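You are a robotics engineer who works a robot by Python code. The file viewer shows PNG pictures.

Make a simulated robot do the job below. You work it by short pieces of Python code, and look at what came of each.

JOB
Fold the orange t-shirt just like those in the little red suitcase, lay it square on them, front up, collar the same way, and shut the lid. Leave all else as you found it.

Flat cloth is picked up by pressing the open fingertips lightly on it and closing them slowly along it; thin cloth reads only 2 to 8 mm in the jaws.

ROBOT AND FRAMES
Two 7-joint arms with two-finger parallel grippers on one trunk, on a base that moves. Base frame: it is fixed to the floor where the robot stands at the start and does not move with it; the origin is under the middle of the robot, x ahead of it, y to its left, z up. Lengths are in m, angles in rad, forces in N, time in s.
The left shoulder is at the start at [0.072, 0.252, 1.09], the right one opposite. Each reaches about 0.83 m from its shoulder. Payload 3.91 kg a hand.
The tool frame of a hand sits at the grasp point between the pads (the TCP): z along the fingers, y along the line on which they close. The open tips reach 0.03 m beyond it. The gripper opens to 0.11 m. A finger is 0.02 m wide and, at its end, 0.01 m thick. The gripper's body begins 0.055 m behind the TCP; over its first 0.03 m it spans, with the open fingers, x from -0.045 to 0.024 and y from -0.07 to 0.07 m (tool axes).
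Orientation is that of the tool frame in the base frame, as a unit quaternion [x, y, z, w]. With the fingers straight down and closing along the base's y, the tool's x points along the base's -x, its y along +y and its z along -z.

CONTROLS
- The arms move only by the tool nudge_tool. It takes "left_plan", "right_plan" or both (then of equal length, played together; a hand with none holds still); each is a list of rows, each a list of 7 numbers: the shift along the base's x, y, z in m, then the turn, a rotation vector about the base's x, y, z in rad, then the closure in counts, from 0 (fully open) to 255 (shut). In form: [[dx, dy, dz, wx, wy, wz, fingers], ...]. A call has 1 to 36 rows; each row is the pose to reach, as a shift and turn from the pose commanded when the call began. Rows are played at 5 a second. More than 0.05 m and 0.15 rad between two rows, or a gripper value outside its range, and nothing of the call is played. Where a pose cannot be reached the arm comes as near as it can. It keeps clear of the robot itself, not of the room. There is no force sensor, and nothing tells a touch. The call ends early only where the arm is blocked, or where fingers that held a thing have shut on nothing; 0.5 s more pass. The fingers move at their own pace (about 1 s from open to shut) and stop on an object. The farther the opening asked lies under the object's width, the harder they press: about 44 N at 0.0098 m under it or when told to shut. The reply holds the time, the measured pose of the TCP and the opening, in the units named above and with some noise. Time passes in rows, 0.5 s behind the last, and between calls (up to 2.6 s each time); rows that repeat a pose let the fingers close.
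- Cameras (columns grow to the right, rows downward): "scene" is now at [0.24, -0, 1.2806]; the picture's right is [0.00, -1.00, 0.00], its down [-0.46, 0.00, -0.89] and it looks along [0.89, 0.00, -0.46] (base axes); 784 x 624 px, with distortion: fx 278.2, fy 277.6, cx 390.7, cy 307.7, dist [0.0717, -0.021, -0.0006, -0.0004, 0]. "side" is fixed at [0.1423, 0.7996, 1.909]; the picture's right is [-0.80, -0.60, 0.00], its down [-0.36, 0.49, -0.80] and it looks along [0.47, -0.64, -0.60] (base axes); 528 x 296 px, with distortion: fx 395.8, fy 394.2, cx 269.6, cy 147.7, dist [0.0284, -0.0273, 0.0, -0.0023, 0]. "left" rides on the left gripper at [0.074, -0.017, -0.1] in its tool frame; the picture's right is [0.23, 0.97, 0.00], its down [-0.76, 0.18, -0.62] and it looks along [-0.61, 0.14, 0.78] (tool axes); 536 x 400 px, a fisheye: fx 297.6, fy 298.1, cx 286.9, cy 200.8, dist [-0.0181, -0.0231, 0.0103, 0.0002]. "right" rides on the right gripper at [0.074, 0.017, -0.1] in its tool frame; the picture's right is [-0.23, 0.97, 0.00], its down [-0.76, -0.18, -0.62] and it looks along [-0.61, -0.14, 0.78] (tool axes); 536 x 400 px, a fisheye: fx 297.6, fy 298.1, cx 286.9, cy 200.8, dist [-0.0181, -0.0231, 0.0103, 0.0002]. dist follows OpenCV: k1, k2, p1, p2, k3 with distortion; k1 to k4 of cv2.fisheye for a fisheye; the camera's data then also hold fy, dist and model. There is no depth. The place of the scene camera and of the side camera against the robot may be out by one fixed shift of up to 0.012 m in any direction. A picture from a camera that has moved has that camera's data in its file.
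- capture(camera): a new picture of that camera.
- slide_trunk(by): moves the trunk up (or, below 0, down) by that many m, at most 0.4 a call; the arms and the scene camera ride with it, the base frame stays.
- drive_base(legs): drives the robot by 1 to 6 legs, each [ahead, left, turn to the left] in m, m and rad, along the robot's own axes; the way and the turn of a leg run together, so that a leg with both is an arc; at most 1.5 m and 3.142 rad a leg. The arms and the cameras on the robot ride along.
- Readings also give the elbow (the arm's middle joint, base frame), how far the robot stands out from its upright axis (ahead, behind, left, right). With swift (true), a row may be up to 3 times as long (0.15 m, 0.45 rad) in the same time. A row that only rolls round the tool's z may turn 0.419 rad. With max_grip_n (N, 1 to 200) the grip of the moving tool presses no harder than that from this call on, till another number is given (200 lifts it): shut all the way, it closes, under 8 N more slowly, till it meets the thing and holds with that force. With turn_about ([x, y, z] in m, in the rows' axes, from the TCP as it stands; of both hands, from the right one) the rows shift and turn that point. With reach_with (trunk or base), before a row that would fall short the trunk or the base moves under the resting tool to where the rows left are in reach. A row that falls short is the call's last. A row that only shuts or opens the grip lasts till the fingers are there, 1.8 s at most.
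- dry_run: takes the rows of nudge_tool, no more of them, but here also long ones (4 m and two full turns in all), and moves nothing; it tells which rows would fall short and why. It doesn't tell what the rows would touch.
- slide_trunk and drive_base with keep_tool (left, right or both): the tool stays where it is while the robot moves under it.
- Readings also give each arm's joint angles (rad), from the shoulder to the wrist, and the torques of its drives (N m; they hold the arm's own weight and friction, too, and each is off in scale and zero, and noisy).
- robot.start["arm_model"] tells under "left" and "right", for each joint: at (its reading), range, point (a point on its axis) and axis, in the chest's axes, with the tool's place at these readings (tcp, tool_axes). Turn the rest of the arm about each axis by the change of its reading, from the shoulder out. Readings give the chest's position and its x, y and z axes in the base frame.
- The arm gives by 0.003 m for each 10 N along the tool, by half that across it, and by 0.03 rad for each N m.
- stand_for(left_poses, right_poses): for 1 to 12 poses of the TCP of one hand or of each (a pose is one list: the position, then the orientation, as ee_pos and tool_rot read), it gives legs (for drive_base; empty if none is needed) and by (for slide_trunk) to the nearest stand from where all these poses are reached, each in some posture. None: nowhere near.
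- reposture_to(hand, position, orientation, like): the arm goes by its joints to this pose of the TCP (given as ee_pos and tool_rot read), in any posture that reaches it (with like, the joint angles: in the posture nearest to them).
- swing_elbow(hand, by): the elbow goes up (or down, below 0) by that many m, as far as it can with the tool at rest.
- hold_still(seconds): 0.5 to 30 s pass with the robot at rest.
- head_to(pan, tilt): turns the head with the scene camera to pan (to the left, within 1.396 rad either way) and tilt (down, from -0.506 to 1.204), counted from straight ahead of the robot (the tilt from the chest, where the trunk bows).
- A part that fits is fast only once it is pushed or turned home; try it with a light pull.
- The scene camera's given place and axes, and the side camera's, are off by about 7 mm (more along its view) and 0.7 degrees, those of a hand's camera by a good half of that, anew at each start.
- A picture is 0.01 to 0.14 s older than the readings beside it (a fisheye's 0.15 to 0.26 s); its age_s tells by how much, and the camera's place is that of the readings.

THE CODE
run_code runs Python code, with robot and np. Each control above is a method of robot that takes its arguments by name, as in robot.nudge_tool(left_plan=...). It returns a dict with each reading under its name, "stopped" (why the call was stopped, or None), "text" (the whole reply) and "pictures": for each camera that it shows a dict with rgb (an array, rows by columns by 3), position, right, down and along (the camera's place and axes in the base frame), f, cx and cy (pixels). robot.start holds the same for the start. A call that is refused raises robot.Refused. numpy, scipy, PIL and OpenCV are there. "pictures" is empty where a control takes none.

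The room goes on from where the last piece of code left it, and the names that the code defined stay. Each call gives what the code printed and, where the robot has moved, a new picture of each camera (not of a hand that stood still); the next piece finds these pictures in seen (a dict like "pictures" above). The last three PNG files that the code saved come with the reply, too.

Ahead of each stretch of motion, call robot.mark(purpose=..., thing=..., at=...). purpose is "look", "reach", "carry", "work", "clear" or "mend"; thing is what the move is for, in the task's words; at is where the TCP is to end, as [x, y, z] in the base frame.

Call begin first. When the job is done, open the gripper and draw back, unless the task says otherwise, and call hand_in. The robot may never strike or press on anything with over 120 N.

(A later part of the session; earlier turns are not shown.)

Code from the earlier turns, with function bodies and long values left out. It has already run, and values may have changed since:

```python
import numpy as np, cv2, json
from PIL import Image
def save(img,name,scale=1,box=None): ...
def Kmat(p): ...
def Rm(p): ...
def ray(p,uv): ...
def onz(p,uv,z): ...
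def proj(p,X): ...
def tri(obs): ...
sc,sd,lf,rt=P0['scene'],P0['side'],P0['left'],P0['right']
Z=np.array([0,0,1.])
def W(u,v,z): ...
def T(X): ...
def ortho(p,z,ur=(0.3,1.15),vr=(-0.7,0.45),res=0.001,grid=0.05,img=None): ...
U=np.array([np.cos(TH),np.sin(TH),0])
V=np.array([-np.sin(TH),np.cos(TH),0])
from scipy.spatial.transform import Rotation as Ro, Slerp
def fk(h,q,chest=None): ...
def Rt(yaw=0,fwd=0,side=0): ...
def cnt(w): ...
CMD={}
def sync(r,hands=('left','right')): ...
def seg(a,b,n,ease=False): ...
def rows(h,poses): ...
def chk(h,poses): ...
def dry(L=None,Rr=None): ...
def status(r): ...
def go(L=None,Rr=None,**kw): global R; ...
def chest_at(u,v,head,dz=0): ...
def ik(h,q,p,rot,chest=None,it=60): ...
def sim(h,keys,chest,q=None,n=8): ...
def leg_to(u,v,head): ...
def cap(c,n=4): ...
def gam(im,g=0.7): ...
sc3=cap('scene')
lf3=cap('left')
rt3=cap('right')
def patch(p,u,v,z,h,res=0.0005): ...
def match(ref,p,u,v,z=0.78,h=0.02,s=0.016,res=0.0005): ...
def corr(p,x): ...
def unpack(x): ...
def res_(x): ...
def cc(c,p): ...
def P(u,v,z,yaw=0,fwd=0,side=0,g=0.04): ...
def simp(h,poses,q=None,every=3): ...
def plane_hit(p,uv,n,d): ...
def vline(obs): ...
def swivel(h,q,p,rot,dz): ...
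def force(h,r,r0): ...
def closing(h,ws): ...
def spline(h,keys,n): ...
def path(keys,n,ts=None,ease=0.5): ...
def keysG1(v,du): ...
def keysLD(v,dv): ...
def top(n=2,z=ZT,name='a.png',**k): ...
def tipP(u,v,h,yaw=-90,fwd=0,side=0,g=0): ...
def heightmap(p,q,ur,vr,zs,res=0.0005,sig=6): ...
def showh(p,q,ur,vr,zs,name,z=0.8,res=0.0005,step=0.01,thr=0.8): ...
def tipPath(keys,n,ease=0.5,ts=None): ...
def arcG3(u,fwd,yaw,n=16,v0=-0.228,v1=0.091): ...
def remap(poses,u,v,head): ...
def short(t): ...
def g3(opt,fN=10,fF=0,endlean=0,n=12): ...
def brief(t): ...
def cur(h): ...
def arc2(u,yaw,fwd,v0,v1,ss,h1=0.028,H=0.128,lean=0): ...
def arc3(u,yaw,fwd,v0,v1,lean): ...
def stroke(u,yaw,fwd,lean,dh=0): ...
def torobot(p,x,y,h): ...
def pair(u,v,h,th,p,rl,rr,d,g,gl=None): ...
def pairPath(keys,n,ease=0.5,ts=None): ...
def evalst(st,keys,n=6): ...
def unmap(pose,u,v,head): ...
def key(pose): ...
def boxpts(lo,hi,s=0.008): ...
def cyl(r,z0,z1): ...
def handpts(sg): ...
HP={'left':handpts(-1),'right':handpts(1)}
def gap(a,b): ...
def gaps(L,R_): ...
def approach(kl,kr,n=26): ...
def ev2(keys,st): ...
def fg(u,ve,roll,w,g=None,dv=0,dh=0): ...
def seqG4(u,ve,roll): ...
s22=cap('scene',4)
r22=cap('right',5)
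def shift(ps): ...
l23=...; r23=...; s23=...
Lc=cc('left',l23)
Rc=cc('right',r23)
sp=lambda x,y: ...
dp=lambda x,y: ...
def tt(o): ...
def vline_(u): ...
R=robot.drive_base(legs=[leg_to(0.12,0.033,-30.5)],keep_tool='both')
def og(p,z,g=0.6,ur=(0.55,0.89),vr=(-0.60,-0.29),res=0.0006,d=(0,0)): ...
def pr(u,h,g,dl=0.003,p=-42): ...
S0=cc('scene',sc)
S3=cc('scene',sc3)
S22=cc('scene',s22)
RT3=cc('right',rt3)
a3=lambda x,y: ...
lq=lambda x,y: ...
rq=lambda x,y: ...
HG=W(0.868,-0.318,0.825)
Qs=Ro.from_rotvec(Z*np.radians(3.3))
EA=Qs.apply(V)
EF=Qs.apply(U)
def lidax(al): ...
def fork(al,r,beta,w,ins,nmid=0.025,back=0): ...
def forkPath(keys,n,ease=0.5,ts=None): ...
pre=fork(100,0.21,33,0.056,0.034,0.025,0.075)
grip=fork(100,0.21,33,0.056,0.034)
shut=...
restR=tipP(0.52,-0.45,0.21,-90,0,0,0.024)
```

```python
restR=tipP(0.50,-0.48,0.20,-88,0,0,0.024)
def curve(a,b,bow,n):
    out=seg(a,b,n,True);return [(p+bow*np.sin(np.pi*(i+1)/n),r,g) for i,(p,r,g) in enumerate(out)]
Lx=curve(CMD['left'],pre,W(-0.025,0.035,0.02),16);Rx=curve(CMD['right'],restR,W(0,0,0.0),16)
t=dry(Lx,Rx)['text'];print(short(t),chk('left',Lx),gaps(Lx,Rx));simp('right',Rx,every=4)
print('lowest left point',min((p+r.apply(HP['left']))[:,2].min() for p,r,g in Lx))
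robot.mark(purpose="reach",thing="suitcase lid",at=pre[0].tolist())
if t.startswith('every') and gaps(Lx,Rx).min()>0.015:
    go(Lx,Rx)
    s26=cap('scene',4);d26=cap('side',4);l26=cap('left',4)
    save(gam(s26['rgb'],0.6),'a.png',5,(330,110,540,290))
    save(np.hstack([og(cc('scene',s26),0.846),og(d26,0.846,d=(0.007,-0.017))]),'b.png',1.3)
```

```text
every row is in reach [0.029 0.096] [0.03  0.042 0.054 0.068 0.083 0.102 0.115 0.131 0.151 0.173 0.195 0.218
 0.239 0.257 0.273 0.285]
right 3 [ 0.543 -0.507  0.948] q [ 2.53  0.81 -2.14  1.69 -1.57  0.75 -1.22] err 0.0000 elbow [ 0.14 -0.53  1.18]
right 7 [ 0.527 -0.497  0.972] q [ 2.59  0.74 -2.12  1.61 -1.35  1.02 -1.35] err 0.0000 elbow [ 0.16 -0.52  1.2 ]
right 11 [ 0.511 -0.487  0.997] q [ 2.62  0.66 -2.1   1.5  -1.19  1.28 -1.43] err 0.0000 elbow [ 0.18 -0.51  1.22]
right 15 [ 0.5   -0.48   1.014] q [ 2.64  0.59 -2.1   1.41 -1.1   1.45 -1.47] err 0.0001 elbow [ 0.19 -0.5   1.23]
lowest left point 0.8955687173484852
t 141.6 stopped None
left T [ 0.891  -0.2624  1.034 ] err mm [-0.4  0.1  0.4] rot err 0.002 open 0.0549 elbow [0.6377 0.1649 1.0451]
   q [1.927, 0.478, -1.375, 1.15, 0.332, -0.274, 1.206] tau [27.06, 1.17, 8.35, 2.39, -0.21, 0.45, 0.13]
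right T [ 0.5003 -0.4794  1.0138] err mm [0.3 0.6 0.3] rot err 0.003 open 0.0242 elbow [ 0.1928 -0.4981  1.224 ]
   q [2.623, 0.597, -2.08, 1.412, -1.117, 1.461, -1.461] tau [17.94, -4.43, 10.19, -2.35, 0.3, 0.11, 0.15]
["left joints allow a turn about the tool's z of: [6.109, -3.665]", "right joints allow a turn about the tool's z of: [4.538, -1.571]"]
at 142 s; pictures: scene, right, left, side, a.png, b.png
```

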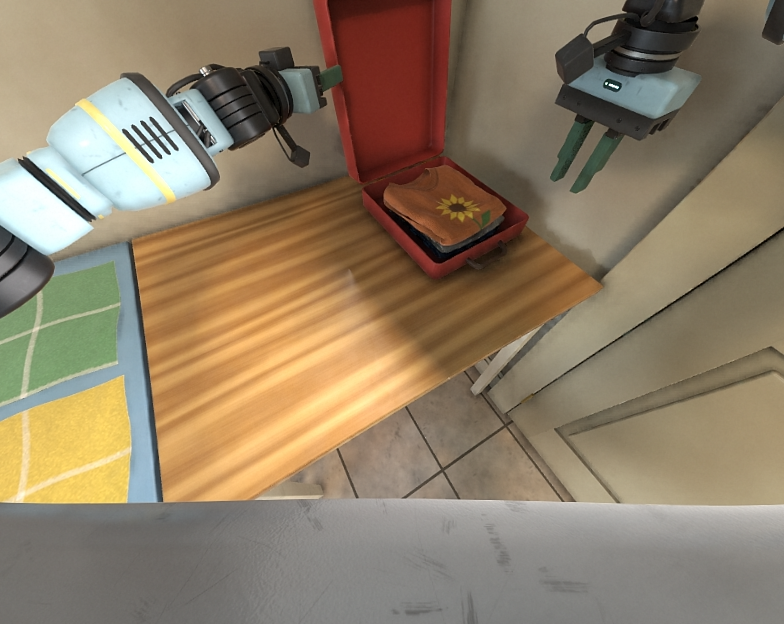

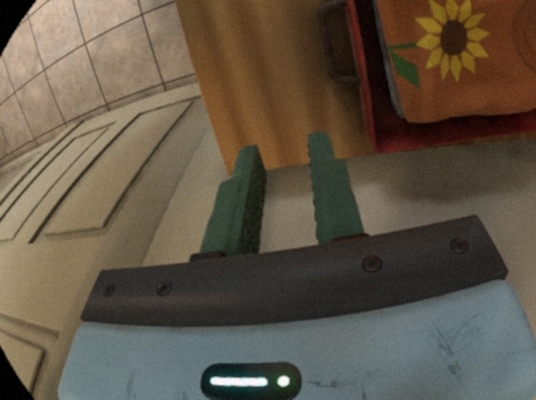

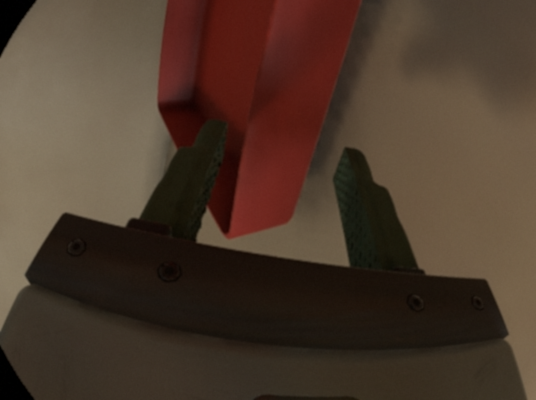

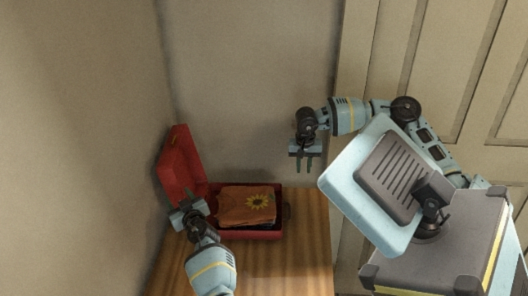

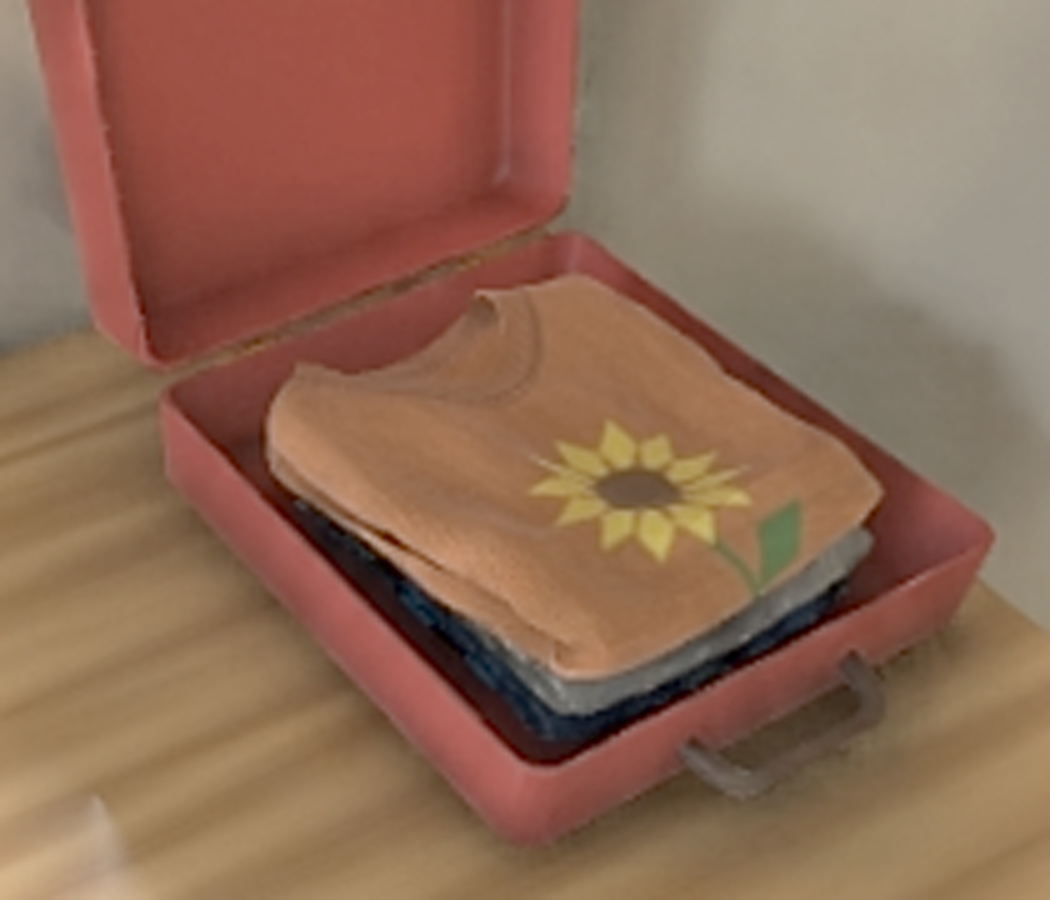

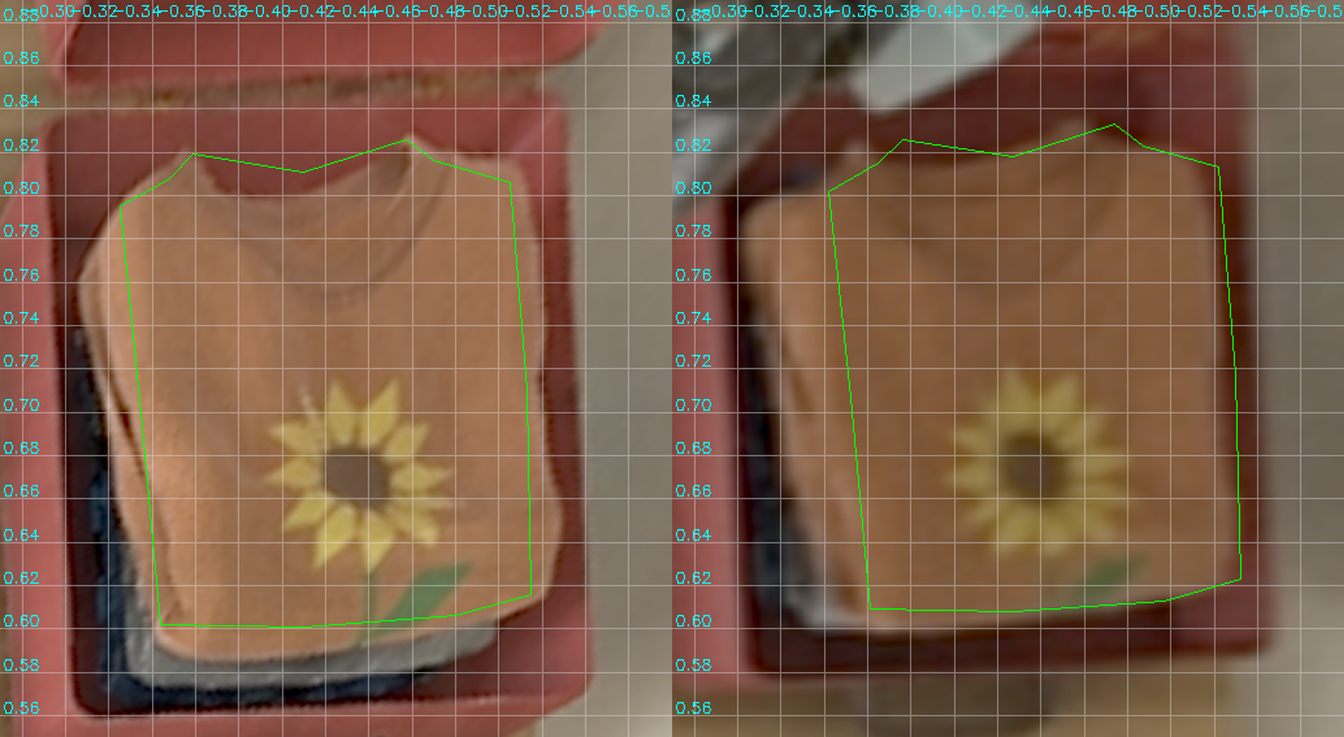

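```python
r26=cap('right',5);S26=cc('scene',s26);R26=cc('right',r26);L26=cc('left',l26)
print('flower',tt([(S26,(330+637/5,110+487/5)),(R26,(453,39))]))
print('near right corner',tt([(S26,(330+880/5,110+497/5)),(R26,(408,120))]))
sideoff=dict(d26);sideoff['position']=d26['position']+W(-0.007,0.017,0)
q=lambda x,y:proj(d26,W(0.89-y/1.3*0.0006,-0.29-(x-672)/1.3*0.0006,0.846))
print('collar tip L',tt([(S26,(330+298/5,110+364/5)),(sideoff,q(853,145))]))
print('collar tip R',tt([(S26,(330+478/5,110+291/5)),(sideoff,q(1075,122))]))
print('shoulder R',tt([(S26,(330+588/5,110+277/5)),(sideoff,q(1195,165))]))
print('shoulder L low',tt([(S26,(330+268/5,110+455/5)),(sideoff,q(742,225))]))
print('fold L',tt([(S26,(330+575/5,110+677/5)),(sideoff,q(850,615))]))
im=gam(l26['rgb'],0.5).copy();er,en=lidax(100)
for n_ in(0,0.05):
    pl=proj(L26,[HG+r*er+n_*en for r in np.linspace(0.12,0.30,10)]).astype(np.int32);cv2.polylines(im,[pl],False,(0,255,0),1)
save(im,'a.png',2)
print('rim TL',tt([(L26,(229,238)),(S3,a3(388,42))]),'back TL',tt([(L26,(291,221)),(S3,a3(315,35))]))
```

```text
flower (array([ 0.664, -0.451,  0.85 ]), [[0.4, 0.4], [1.1, -0.3]])
near right corner (array([ 0.612, -0.537,  0.846]), [[-0.2, -0.1], [-0.3, 0.2]])
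collar tip L (array([ 0.819, -0.37 ,  0.841]), [[-1.7, 2.6], [-0.1, -1.9]])
collar tip R (array([ 0.83 , -0.478,  0.837]), [[-1.9, 2.5], [0.1, -1.8]])
shoulder R (array([ 0.809, -0.527,  0.841]), [[-1.7, 2.0], [0.2, -1.4]])
shoulder L low (array([ 0.787, -0.335,  0.825]), [[-2.0, 3.3], [-0.2, -2.4]])
fold L (array([ 0.601, -0.374,  0.83 ]), [[-1.0, 1.4], [-0.1, -0.9]])
rim TL (array([ 0.917, -0.317,  1.117]), [[-2.2, -2.3], [-1.3, -1.1]]) back TL (array([ 0.971, -0.315,  1.108]), [[-2.2, -2.1], [-1.5, -0.9]])
at 142 s; pictures: a.png
```

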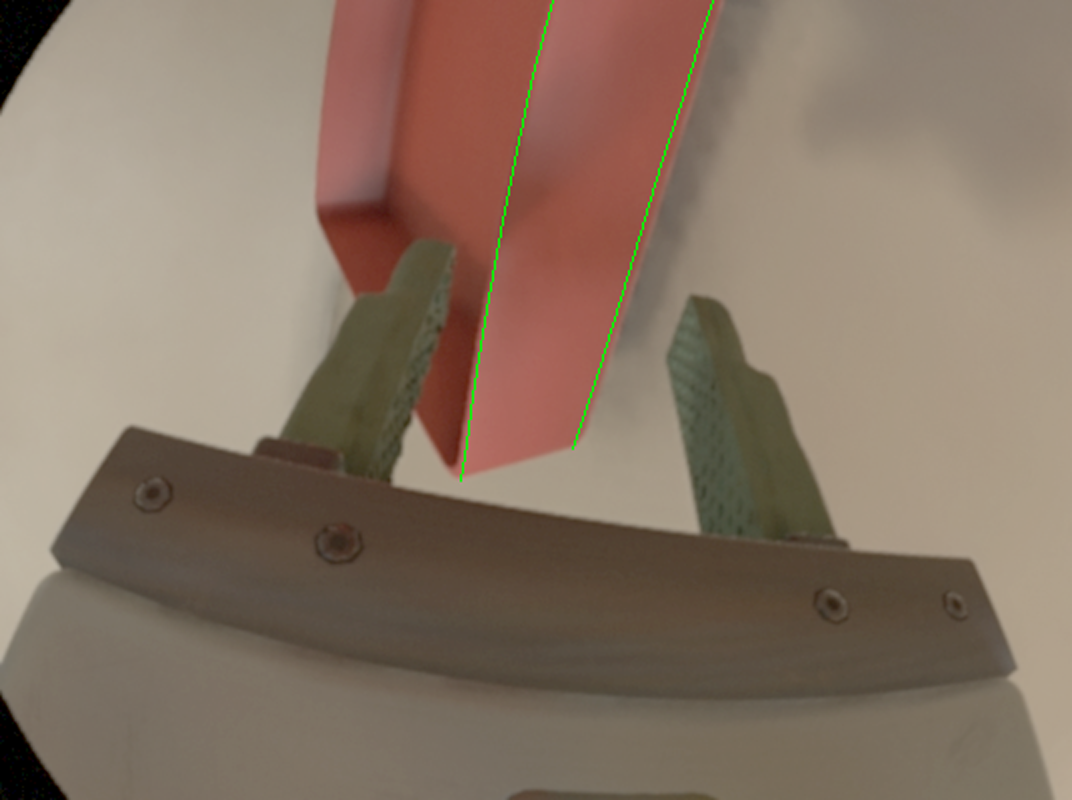

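```python
import inspect
print(CMD)
for c in ('scene','side','left'):
    p=robot.capture(camera=c)['pictures'][c]
    save(p['rgb'],f'{c}_now.png',2 if c!='scene' else 1.5)
```

```text
{'left': (array([0.89369879, 0.25441463, 1.03356473]), Rotation.from_matrix(array([[-0.14119347,  0.35451683,  0.92432798],
                            [-0.10108459,  0.92363882, -0.36969344],
                            [-0.98480775, -0.14563362, -0.09457558]])), 0.056), 'right': (array([ 0.67912004, -0.13854951,  1.0135    ]), Rotation.from_matrix(array([[-5.63526049e-01,  8.26098294e-01, -1.56546631e-16],
                            [ 8.26098294e-01,  5.63526049e-01, -4.28538312e-17],
                            [ 5.28166277e-17, -1.53472155e-16, -1.00000000e+00]])), 0.024)}
at 142 s; pictures: scene_now.png, side_now.png, left_now.png
```

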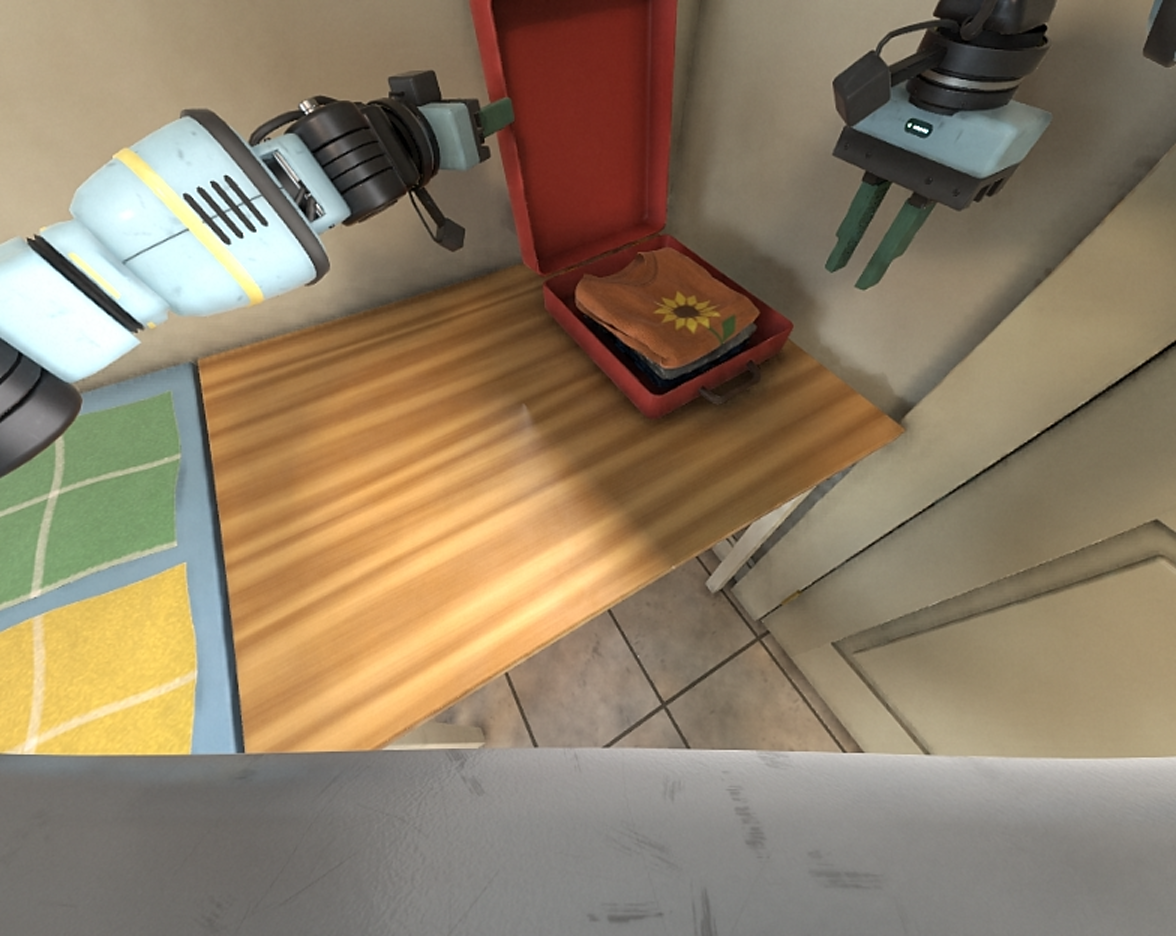

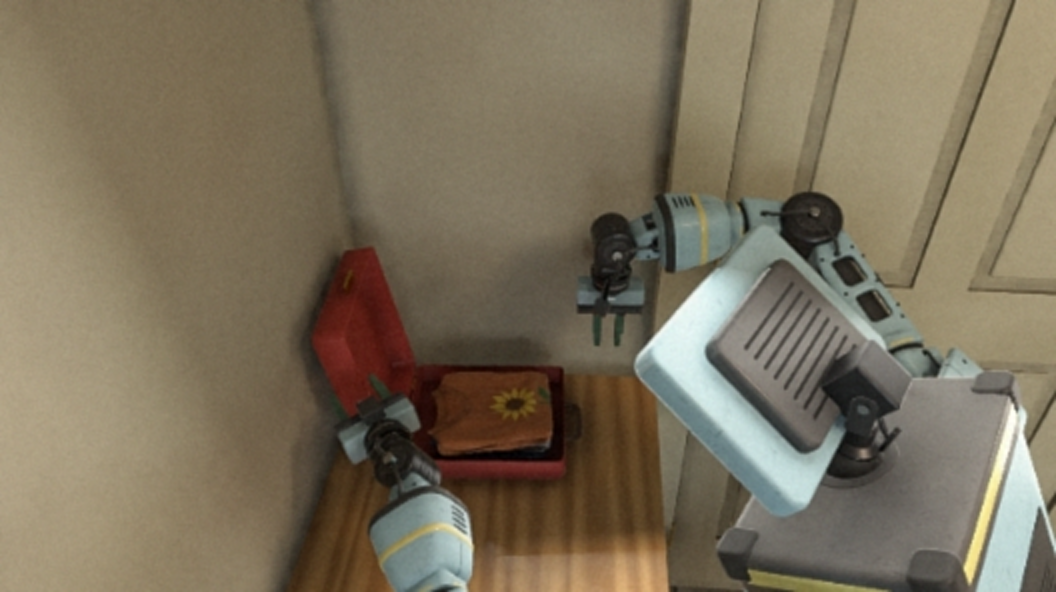

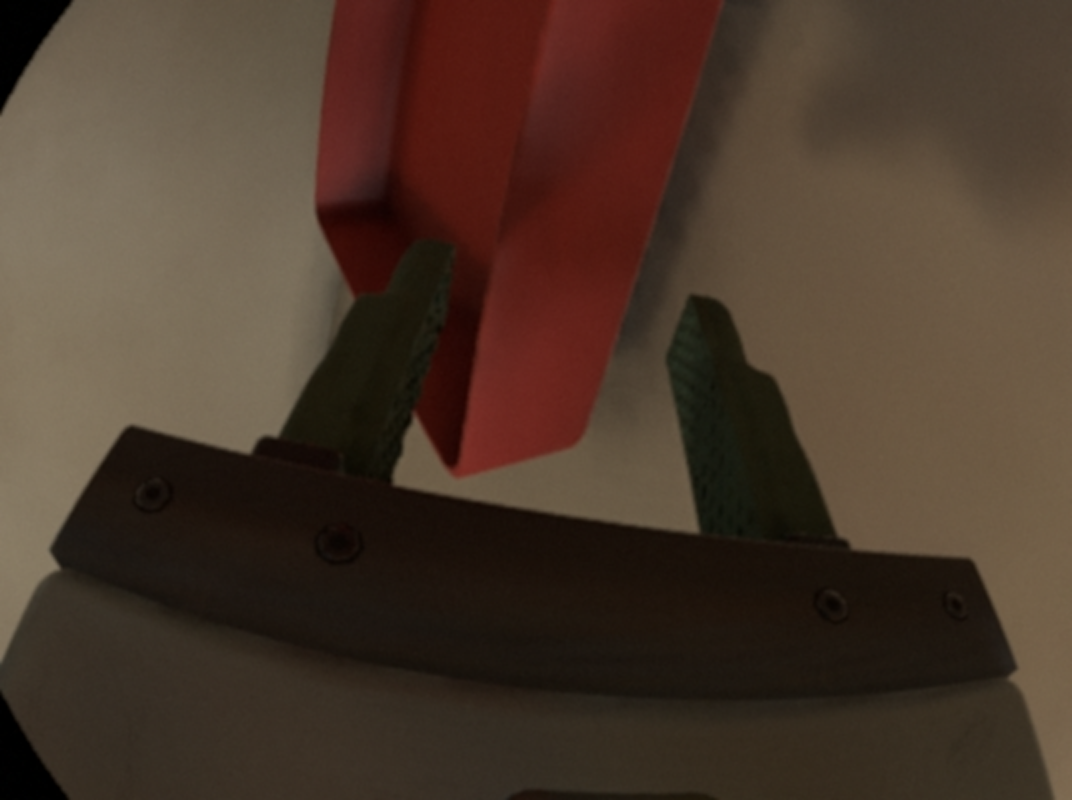

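```python
grip=fork(100,0.21,33,0.056,0.034,0.026)
L=seg(CMD['left'],grip,5,True)
print(chk('left',L))
robot.mark(purpose='reach',thing='lid of the red suitcase',at=[float(x) for x in grip[0]])
r=go(L)
print(r['stopped'])
for c in ('scene','left'):
    p=cap(c,2)
    save(p['rgb'],f'{c}_now.png',2 if c!='scene' else 1.5)
```

```text
[0.019 0.   ]
t 143.1 stopped None
left T [ 0.9357 -0.3231  1.0273] err mm [-0.5 -0.1  1. ] rot err 0.002 open 0.0549 elbow [0.5878 0.0259 1.075 ]
   q [2.087, 0.028, -1.998, 0.3, 0.641, 0.168, 1.468] tau [29.75, 0.32, 3.29, -3.18, 0.12, 0.27, 0.1]
right T [ 0.4999 -0.479   1.0137] err mm [-0.1  1.   0.2] rot err 0.003 open 0.0242 elbow [ 0.1919 -0.4975  1.224 ]
   q [2.625, 0.599, -2.08, 1.417, -1.119, 1.461, -1.459] tau [17.33, -4.09, 10.29, -2.31, 0.25, 0.09, 0.07]
["left joints allow a turn about the tool's z of: [5.236, -1.745]"]
None
at 143 s; pictures: scene, left, side, scene_now.png, left_now.png
```

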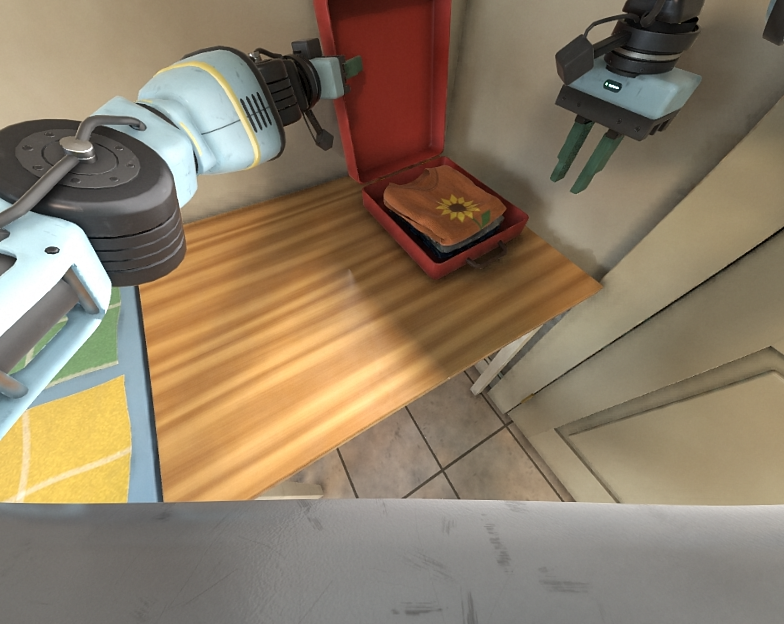

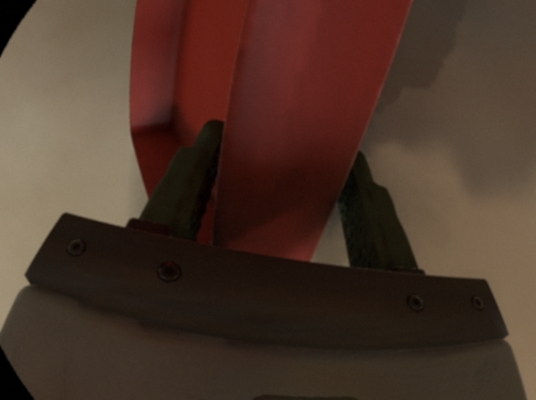

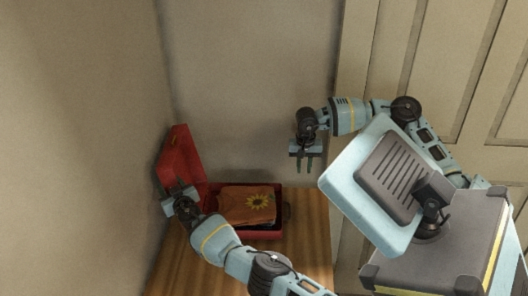

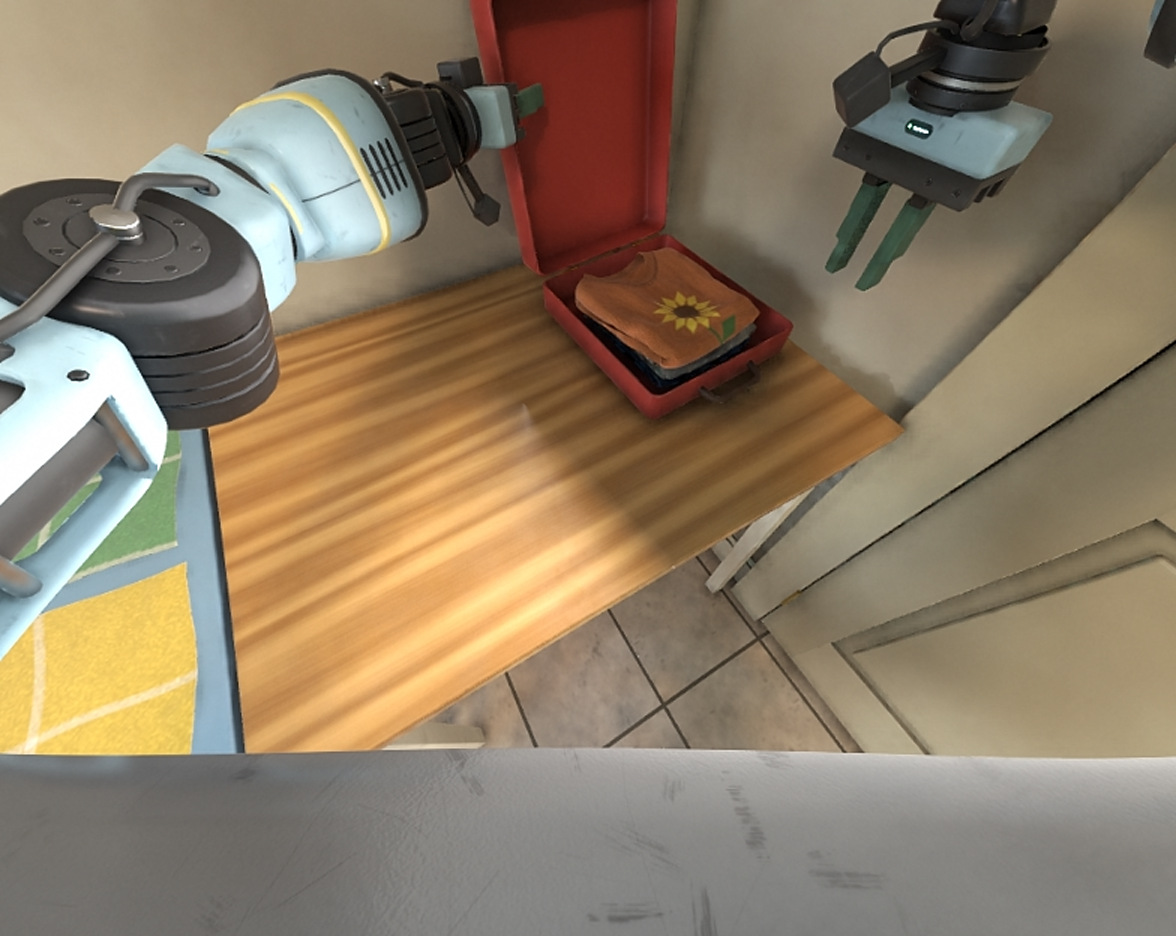

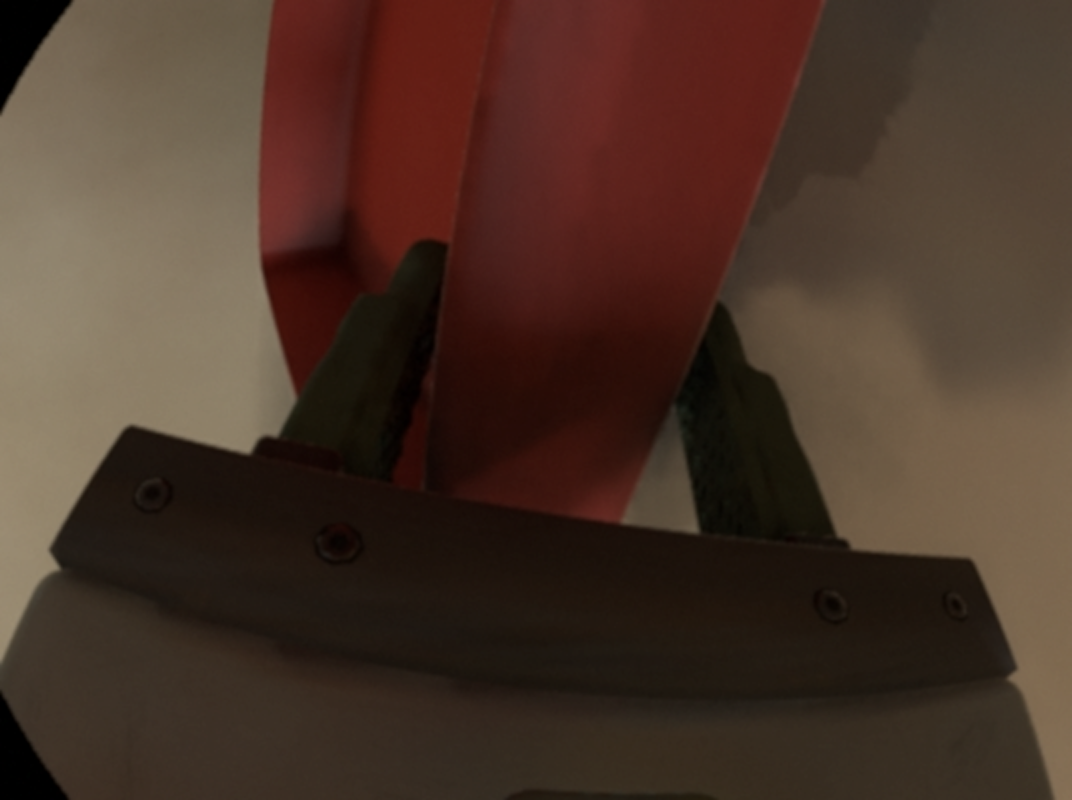

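```python
k1=[(100,0.21,33,0.056,0.034,0.026),(85,0.22,28,0.057,0.032,0.026),(65,0.235,15,0.06,0.027,0.026),(42,0.245,-2,0.062,0.023,0.026)]
L=forkPath(k1,16,0.5,ts=[0,0.26,0.6,1])
print(chk('left',L))
d=dry(L);print(d['text'][:400])
```

```text
[0.02  0.098]
every row is in reach
at 143 s; pictures: scene, side
```

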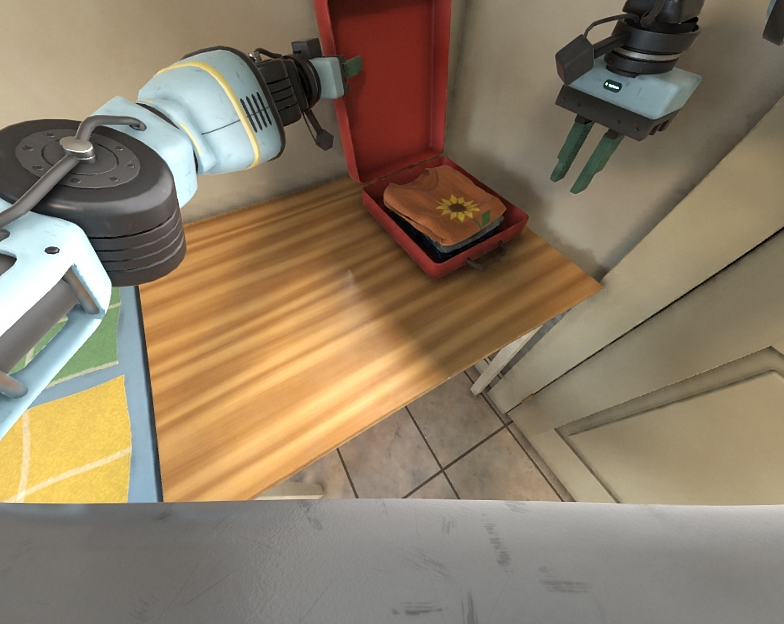

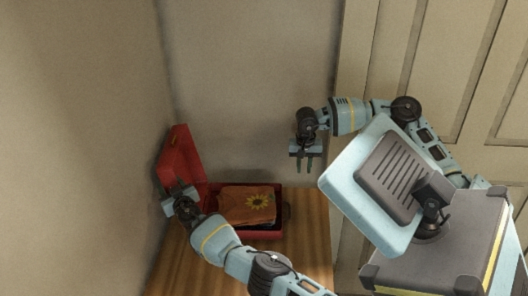

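```python
robot.mark(purpose='work',thing='lid of the red suitcase',at=[float(x) for x in L[-1][0]])
r=go(L)
p=cap('left',2);save(p['rgb'],'left_now.png',2)
p=cap('scene',2);save(p['rgb'],'scene_now.png',3,(280,40,620,320))
```

```text
t 146.7 stopped None
left T [ 0.7031 -0.3204  1.0083] err mm [-0.3  0.1 -0.1] rot err 0.004 open 0.0611 elbow [0.6361 0.1716 1.03  ]
   q [1.89, 0.496, -1.484, 1.436, 0.0, 0.07, 0.546] tau [26.31, -0.23, 9.35, 1.38, 0.16, 0.24, 0.16]
right T [ 0.4998 -0.4793  1.0137] err mm [-0.2  0.7  0.2] rot err 0.003 open 0.0242 elbow [ 0.1926 -0.4981  1.224 ]
   q [2.625, 0.599, -2.08, 1.415, -1.119, 1.461, -1.459] tau [17.8, -4.13, 10.03, -1.98, 0.28, 0.1, 0.13]
["left joints allow a turn about the tool's z of: [4.712, -3.665]"]
at 147 s; pictures: scene, left, side, left_now.png, scene_now.png
```

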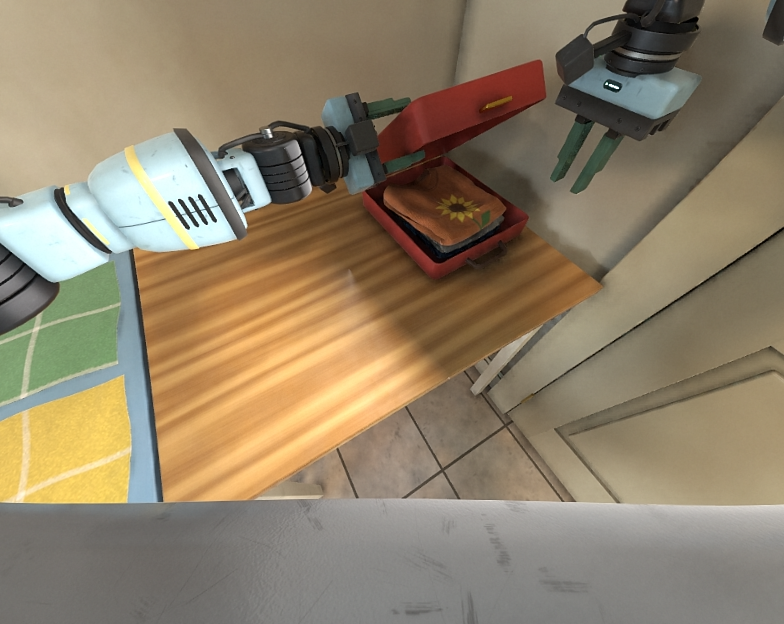

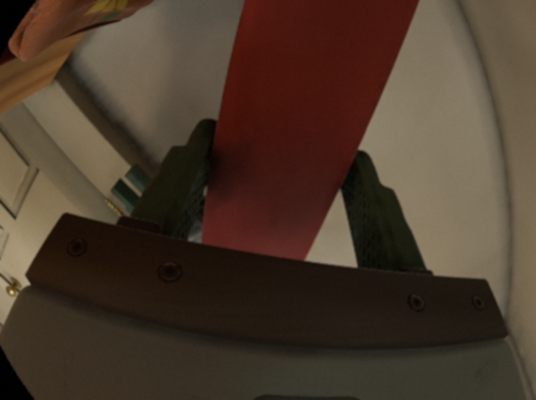

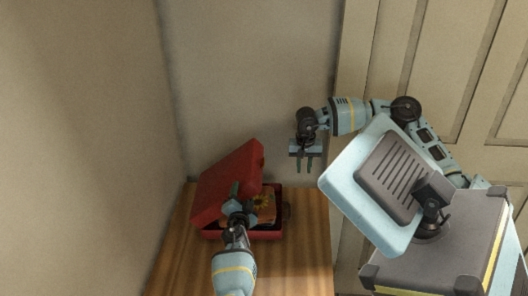

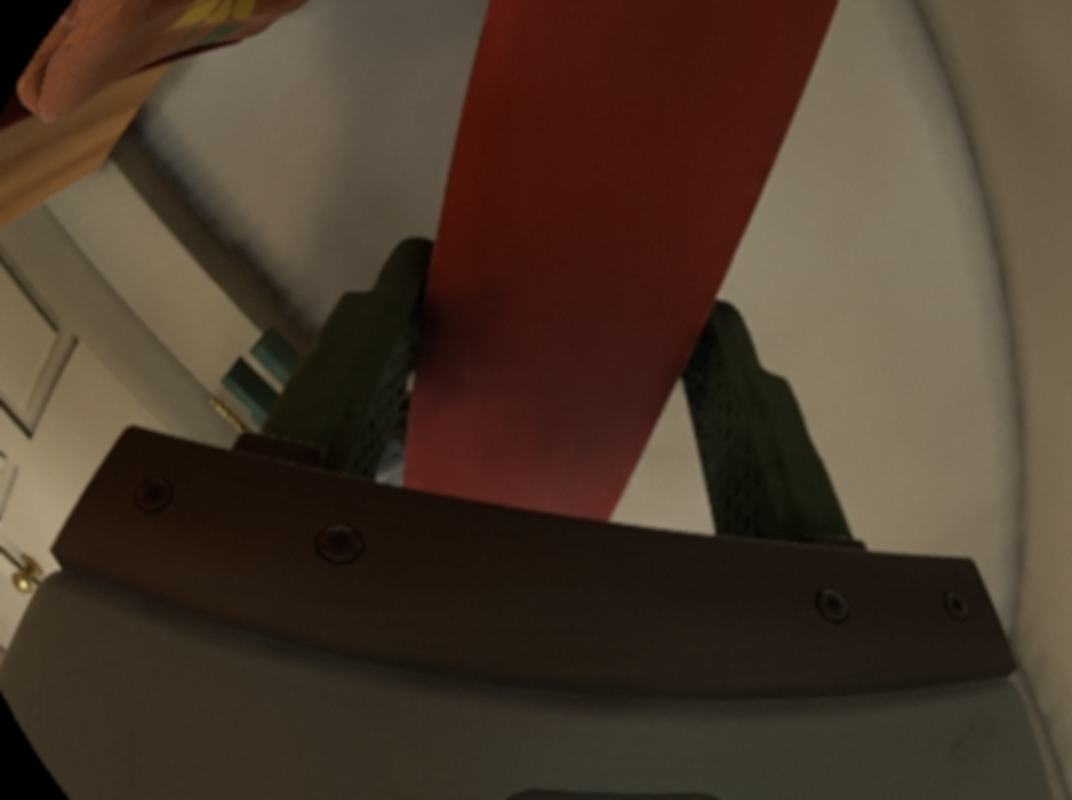

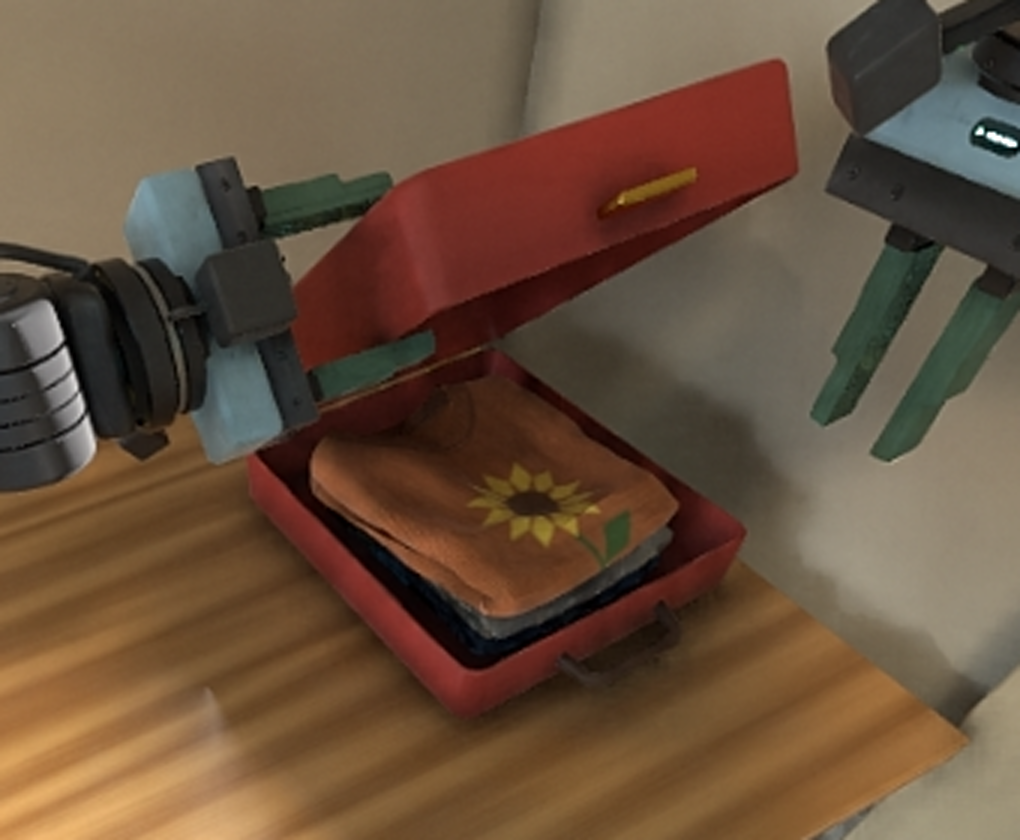

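```python
k2=[(42,0.245,-2,0.062,0.023,0.026),(20,0.25,-15,0.062,0.024,0.028),(4,0.25,-20,0.062,0.027,0.032)]
L=forkPath(k2,13,0.7,ts=[0,0.55,1])
print(chk('left',L))
d=dry(L);print(d['text'][:300])
if 'every row' in d['text']:
    robot.mark(purpose='work',thing='lid of the red suitcase',at=[float(x) for x in L[-1][0]])
    r=go(L)
    p=cap('left',2);save(p['rgb'],'left_now.png',2)
    p=cap('scene',2);save(p['rgb'],'scene_now.png',3,(280,40,620,320))
```

```text
[0.017 0.078]
every row is in reach
t 149.6 stopped None
left T [ 0.6215 -0.3299  0.8786] err mm [0.3 1.1 3.8] rot err 0.026 open 0.0635 elbow [0.6332 0.1369 1.051 ]
   q [2.0, 0.391, -1.897, 1.567, -0.251, -0.204, 0.295] tau [20.11, -2.3, 5.14, 1.14, 0.09, 0.7, 0.03]
right T [ 0.4996 -0.4789  1.0141] err mm [-0.4  1.1  0.6] rot err 0.003 open 0.0242 elbow [ 0.1927 -0.4979  1.2247]
   q [2.625, 0.599, -2.08, 1.415, -1.119, 1.461, -1.459] tau [17.04, -4.2, 10.23, -2.16, 0.28, 0.04, 0.1]
["left joints allow a turn about the tool's z of: [4.538, -5.236]"]
at 150 s; pictures: scene, left, side, left_now.png, scene_now.png
```

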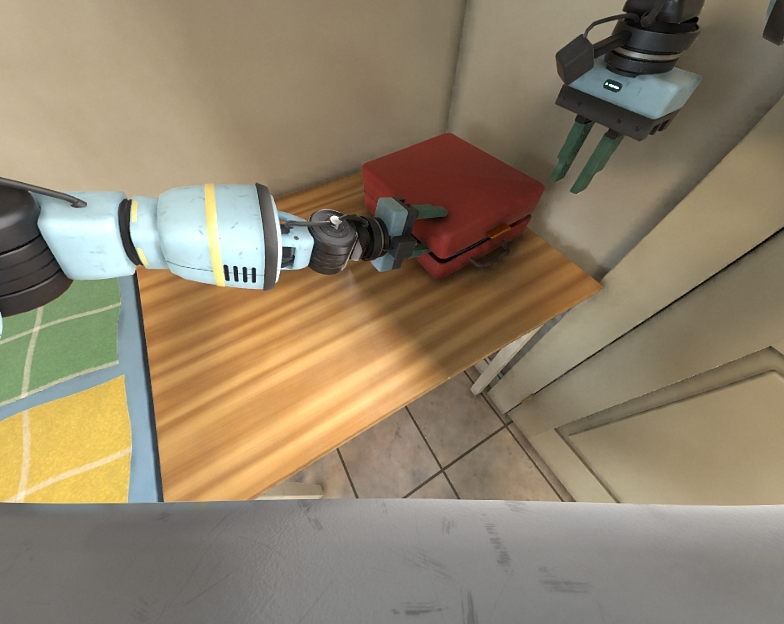

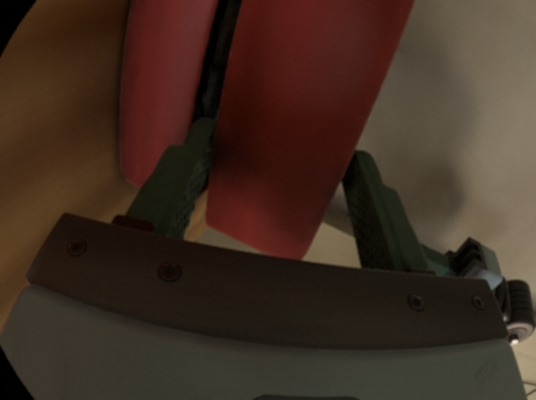

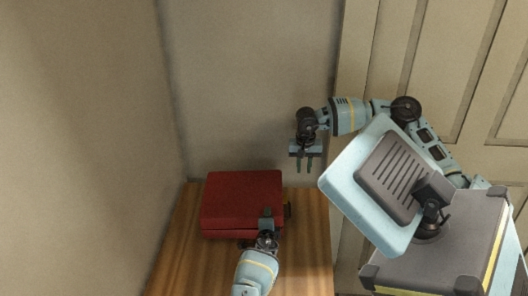

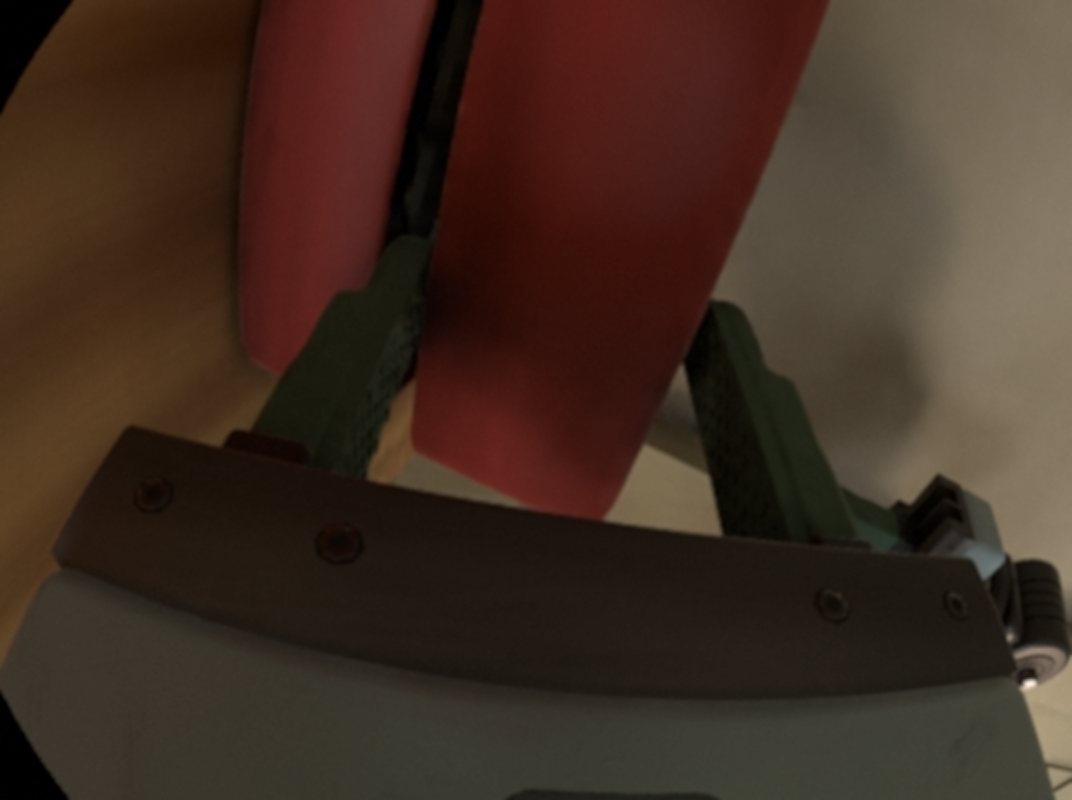

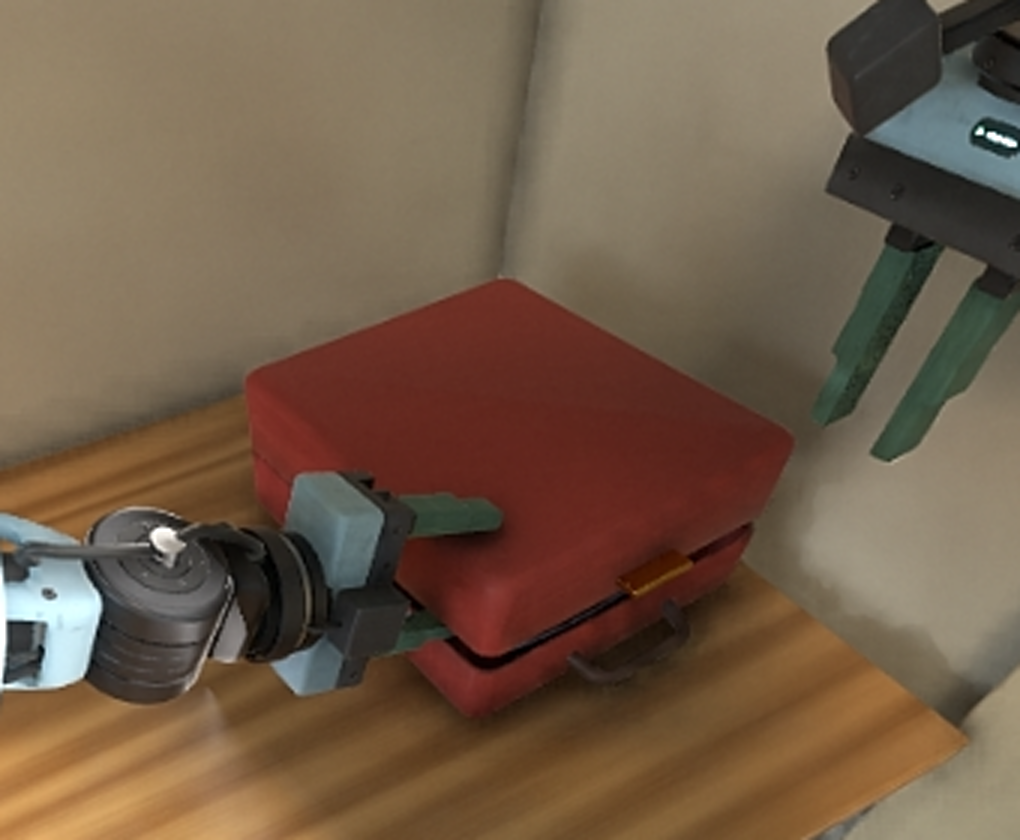

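```python
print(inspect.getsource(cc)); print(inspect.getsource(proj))
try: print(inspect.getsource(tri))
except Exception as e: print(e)
p=cap('left',4);pc=cc('left',p)
img=cv2.resize(gam(p['rgb'],0.6) if 'gam' in globals() else p['rgb'],None,fx=2,fy=2,interpolation=cv2.INTER_CUBIC)
for dz,col in ((-0.0415,(255,255,0)),(0,(0,255,0)),(0.01,(0,255,255)),(0.02,(255,255,255)),(0.07,(255,0,255)),(0.08,(0,128,255))):
    pts=np.array([HG-EF*s+Z*dz for s in np.linspace(0.15,0.30,7)])
    q=np.array([np.ravel(proj('left',pc,x)) for x in pts])*2
    for a in q: cv2.circle(img,(int(a[0]),int(a[1])),2,col,-1)
Image.fromarray(img).save('ov.png')
print(R['left'] if 'left' in R else [k for k in R])
```

```text
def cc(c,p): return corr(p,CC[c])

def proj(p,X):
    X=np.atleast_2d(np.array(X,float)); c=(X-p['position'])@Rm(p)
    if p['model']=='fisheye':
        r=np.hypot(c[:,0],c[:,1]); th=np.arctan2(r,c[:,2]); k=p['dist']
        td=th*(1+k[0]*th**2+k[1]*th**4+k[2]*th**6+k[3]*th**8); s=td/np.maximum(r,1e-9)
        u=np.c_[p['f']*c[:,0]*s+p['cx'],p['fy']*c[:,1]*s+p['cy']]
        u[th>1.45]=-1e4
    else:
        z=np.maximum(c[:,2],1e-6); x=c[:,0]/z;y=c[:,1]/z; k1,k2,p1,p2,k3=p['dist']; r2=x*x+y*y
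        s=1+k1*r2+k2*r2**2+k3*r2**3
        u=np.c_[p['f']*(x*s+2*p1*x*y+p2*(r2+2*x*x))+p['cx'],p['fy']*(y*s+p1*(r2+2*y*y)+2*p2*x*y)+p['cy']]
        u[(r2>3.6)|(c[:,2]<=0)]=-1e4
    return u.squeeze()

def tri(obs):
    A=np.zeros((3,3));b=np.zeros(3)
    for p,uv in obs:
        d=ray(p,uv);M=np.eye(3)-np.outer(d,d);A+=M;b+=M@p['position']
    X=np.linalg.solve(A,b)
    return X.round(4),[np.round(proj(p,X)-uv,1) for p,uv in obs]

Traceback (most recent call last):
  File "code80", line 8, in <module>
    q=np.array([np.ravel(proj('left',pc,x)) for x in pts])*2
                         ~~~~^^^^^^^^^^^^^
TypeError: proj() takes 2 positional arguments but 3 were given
at 150 s; pictures: none, as the robot has not moved
```

```python
img=cv2.resize((255*(p['rgb']/255.)**0.6).astype(np.uint8),None,fx=2,fy=2,interpolation=cv2.INTER_CUBIC)
for dz,col in ((-0.0415,(255,255,0)),(0,(0,255,0)),(0.01,(0,255,255)),(0.02,(255,255,255)),(0.07,(255,0,255)),(0.08,(0,128,255))):
    pts=np.array([HG-EF*s+Z*dz for s in np.linspace(0.15,0.30,7)])
    q=proj(pc,pts)*2
    for a in q: cv2.circle(img,(int(a[0]),int(a[1])),2,col,-1)
Image.fromarray(img).save('ov.png')
print(T(HG-EF*0.25),T(HG+EF*0.25))
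```

```text
[ 0.6184 -0.3324  0.825 ] [ 1.1176 -0.3036  0.825 ]
at 150 s; pictures: ov.png
```

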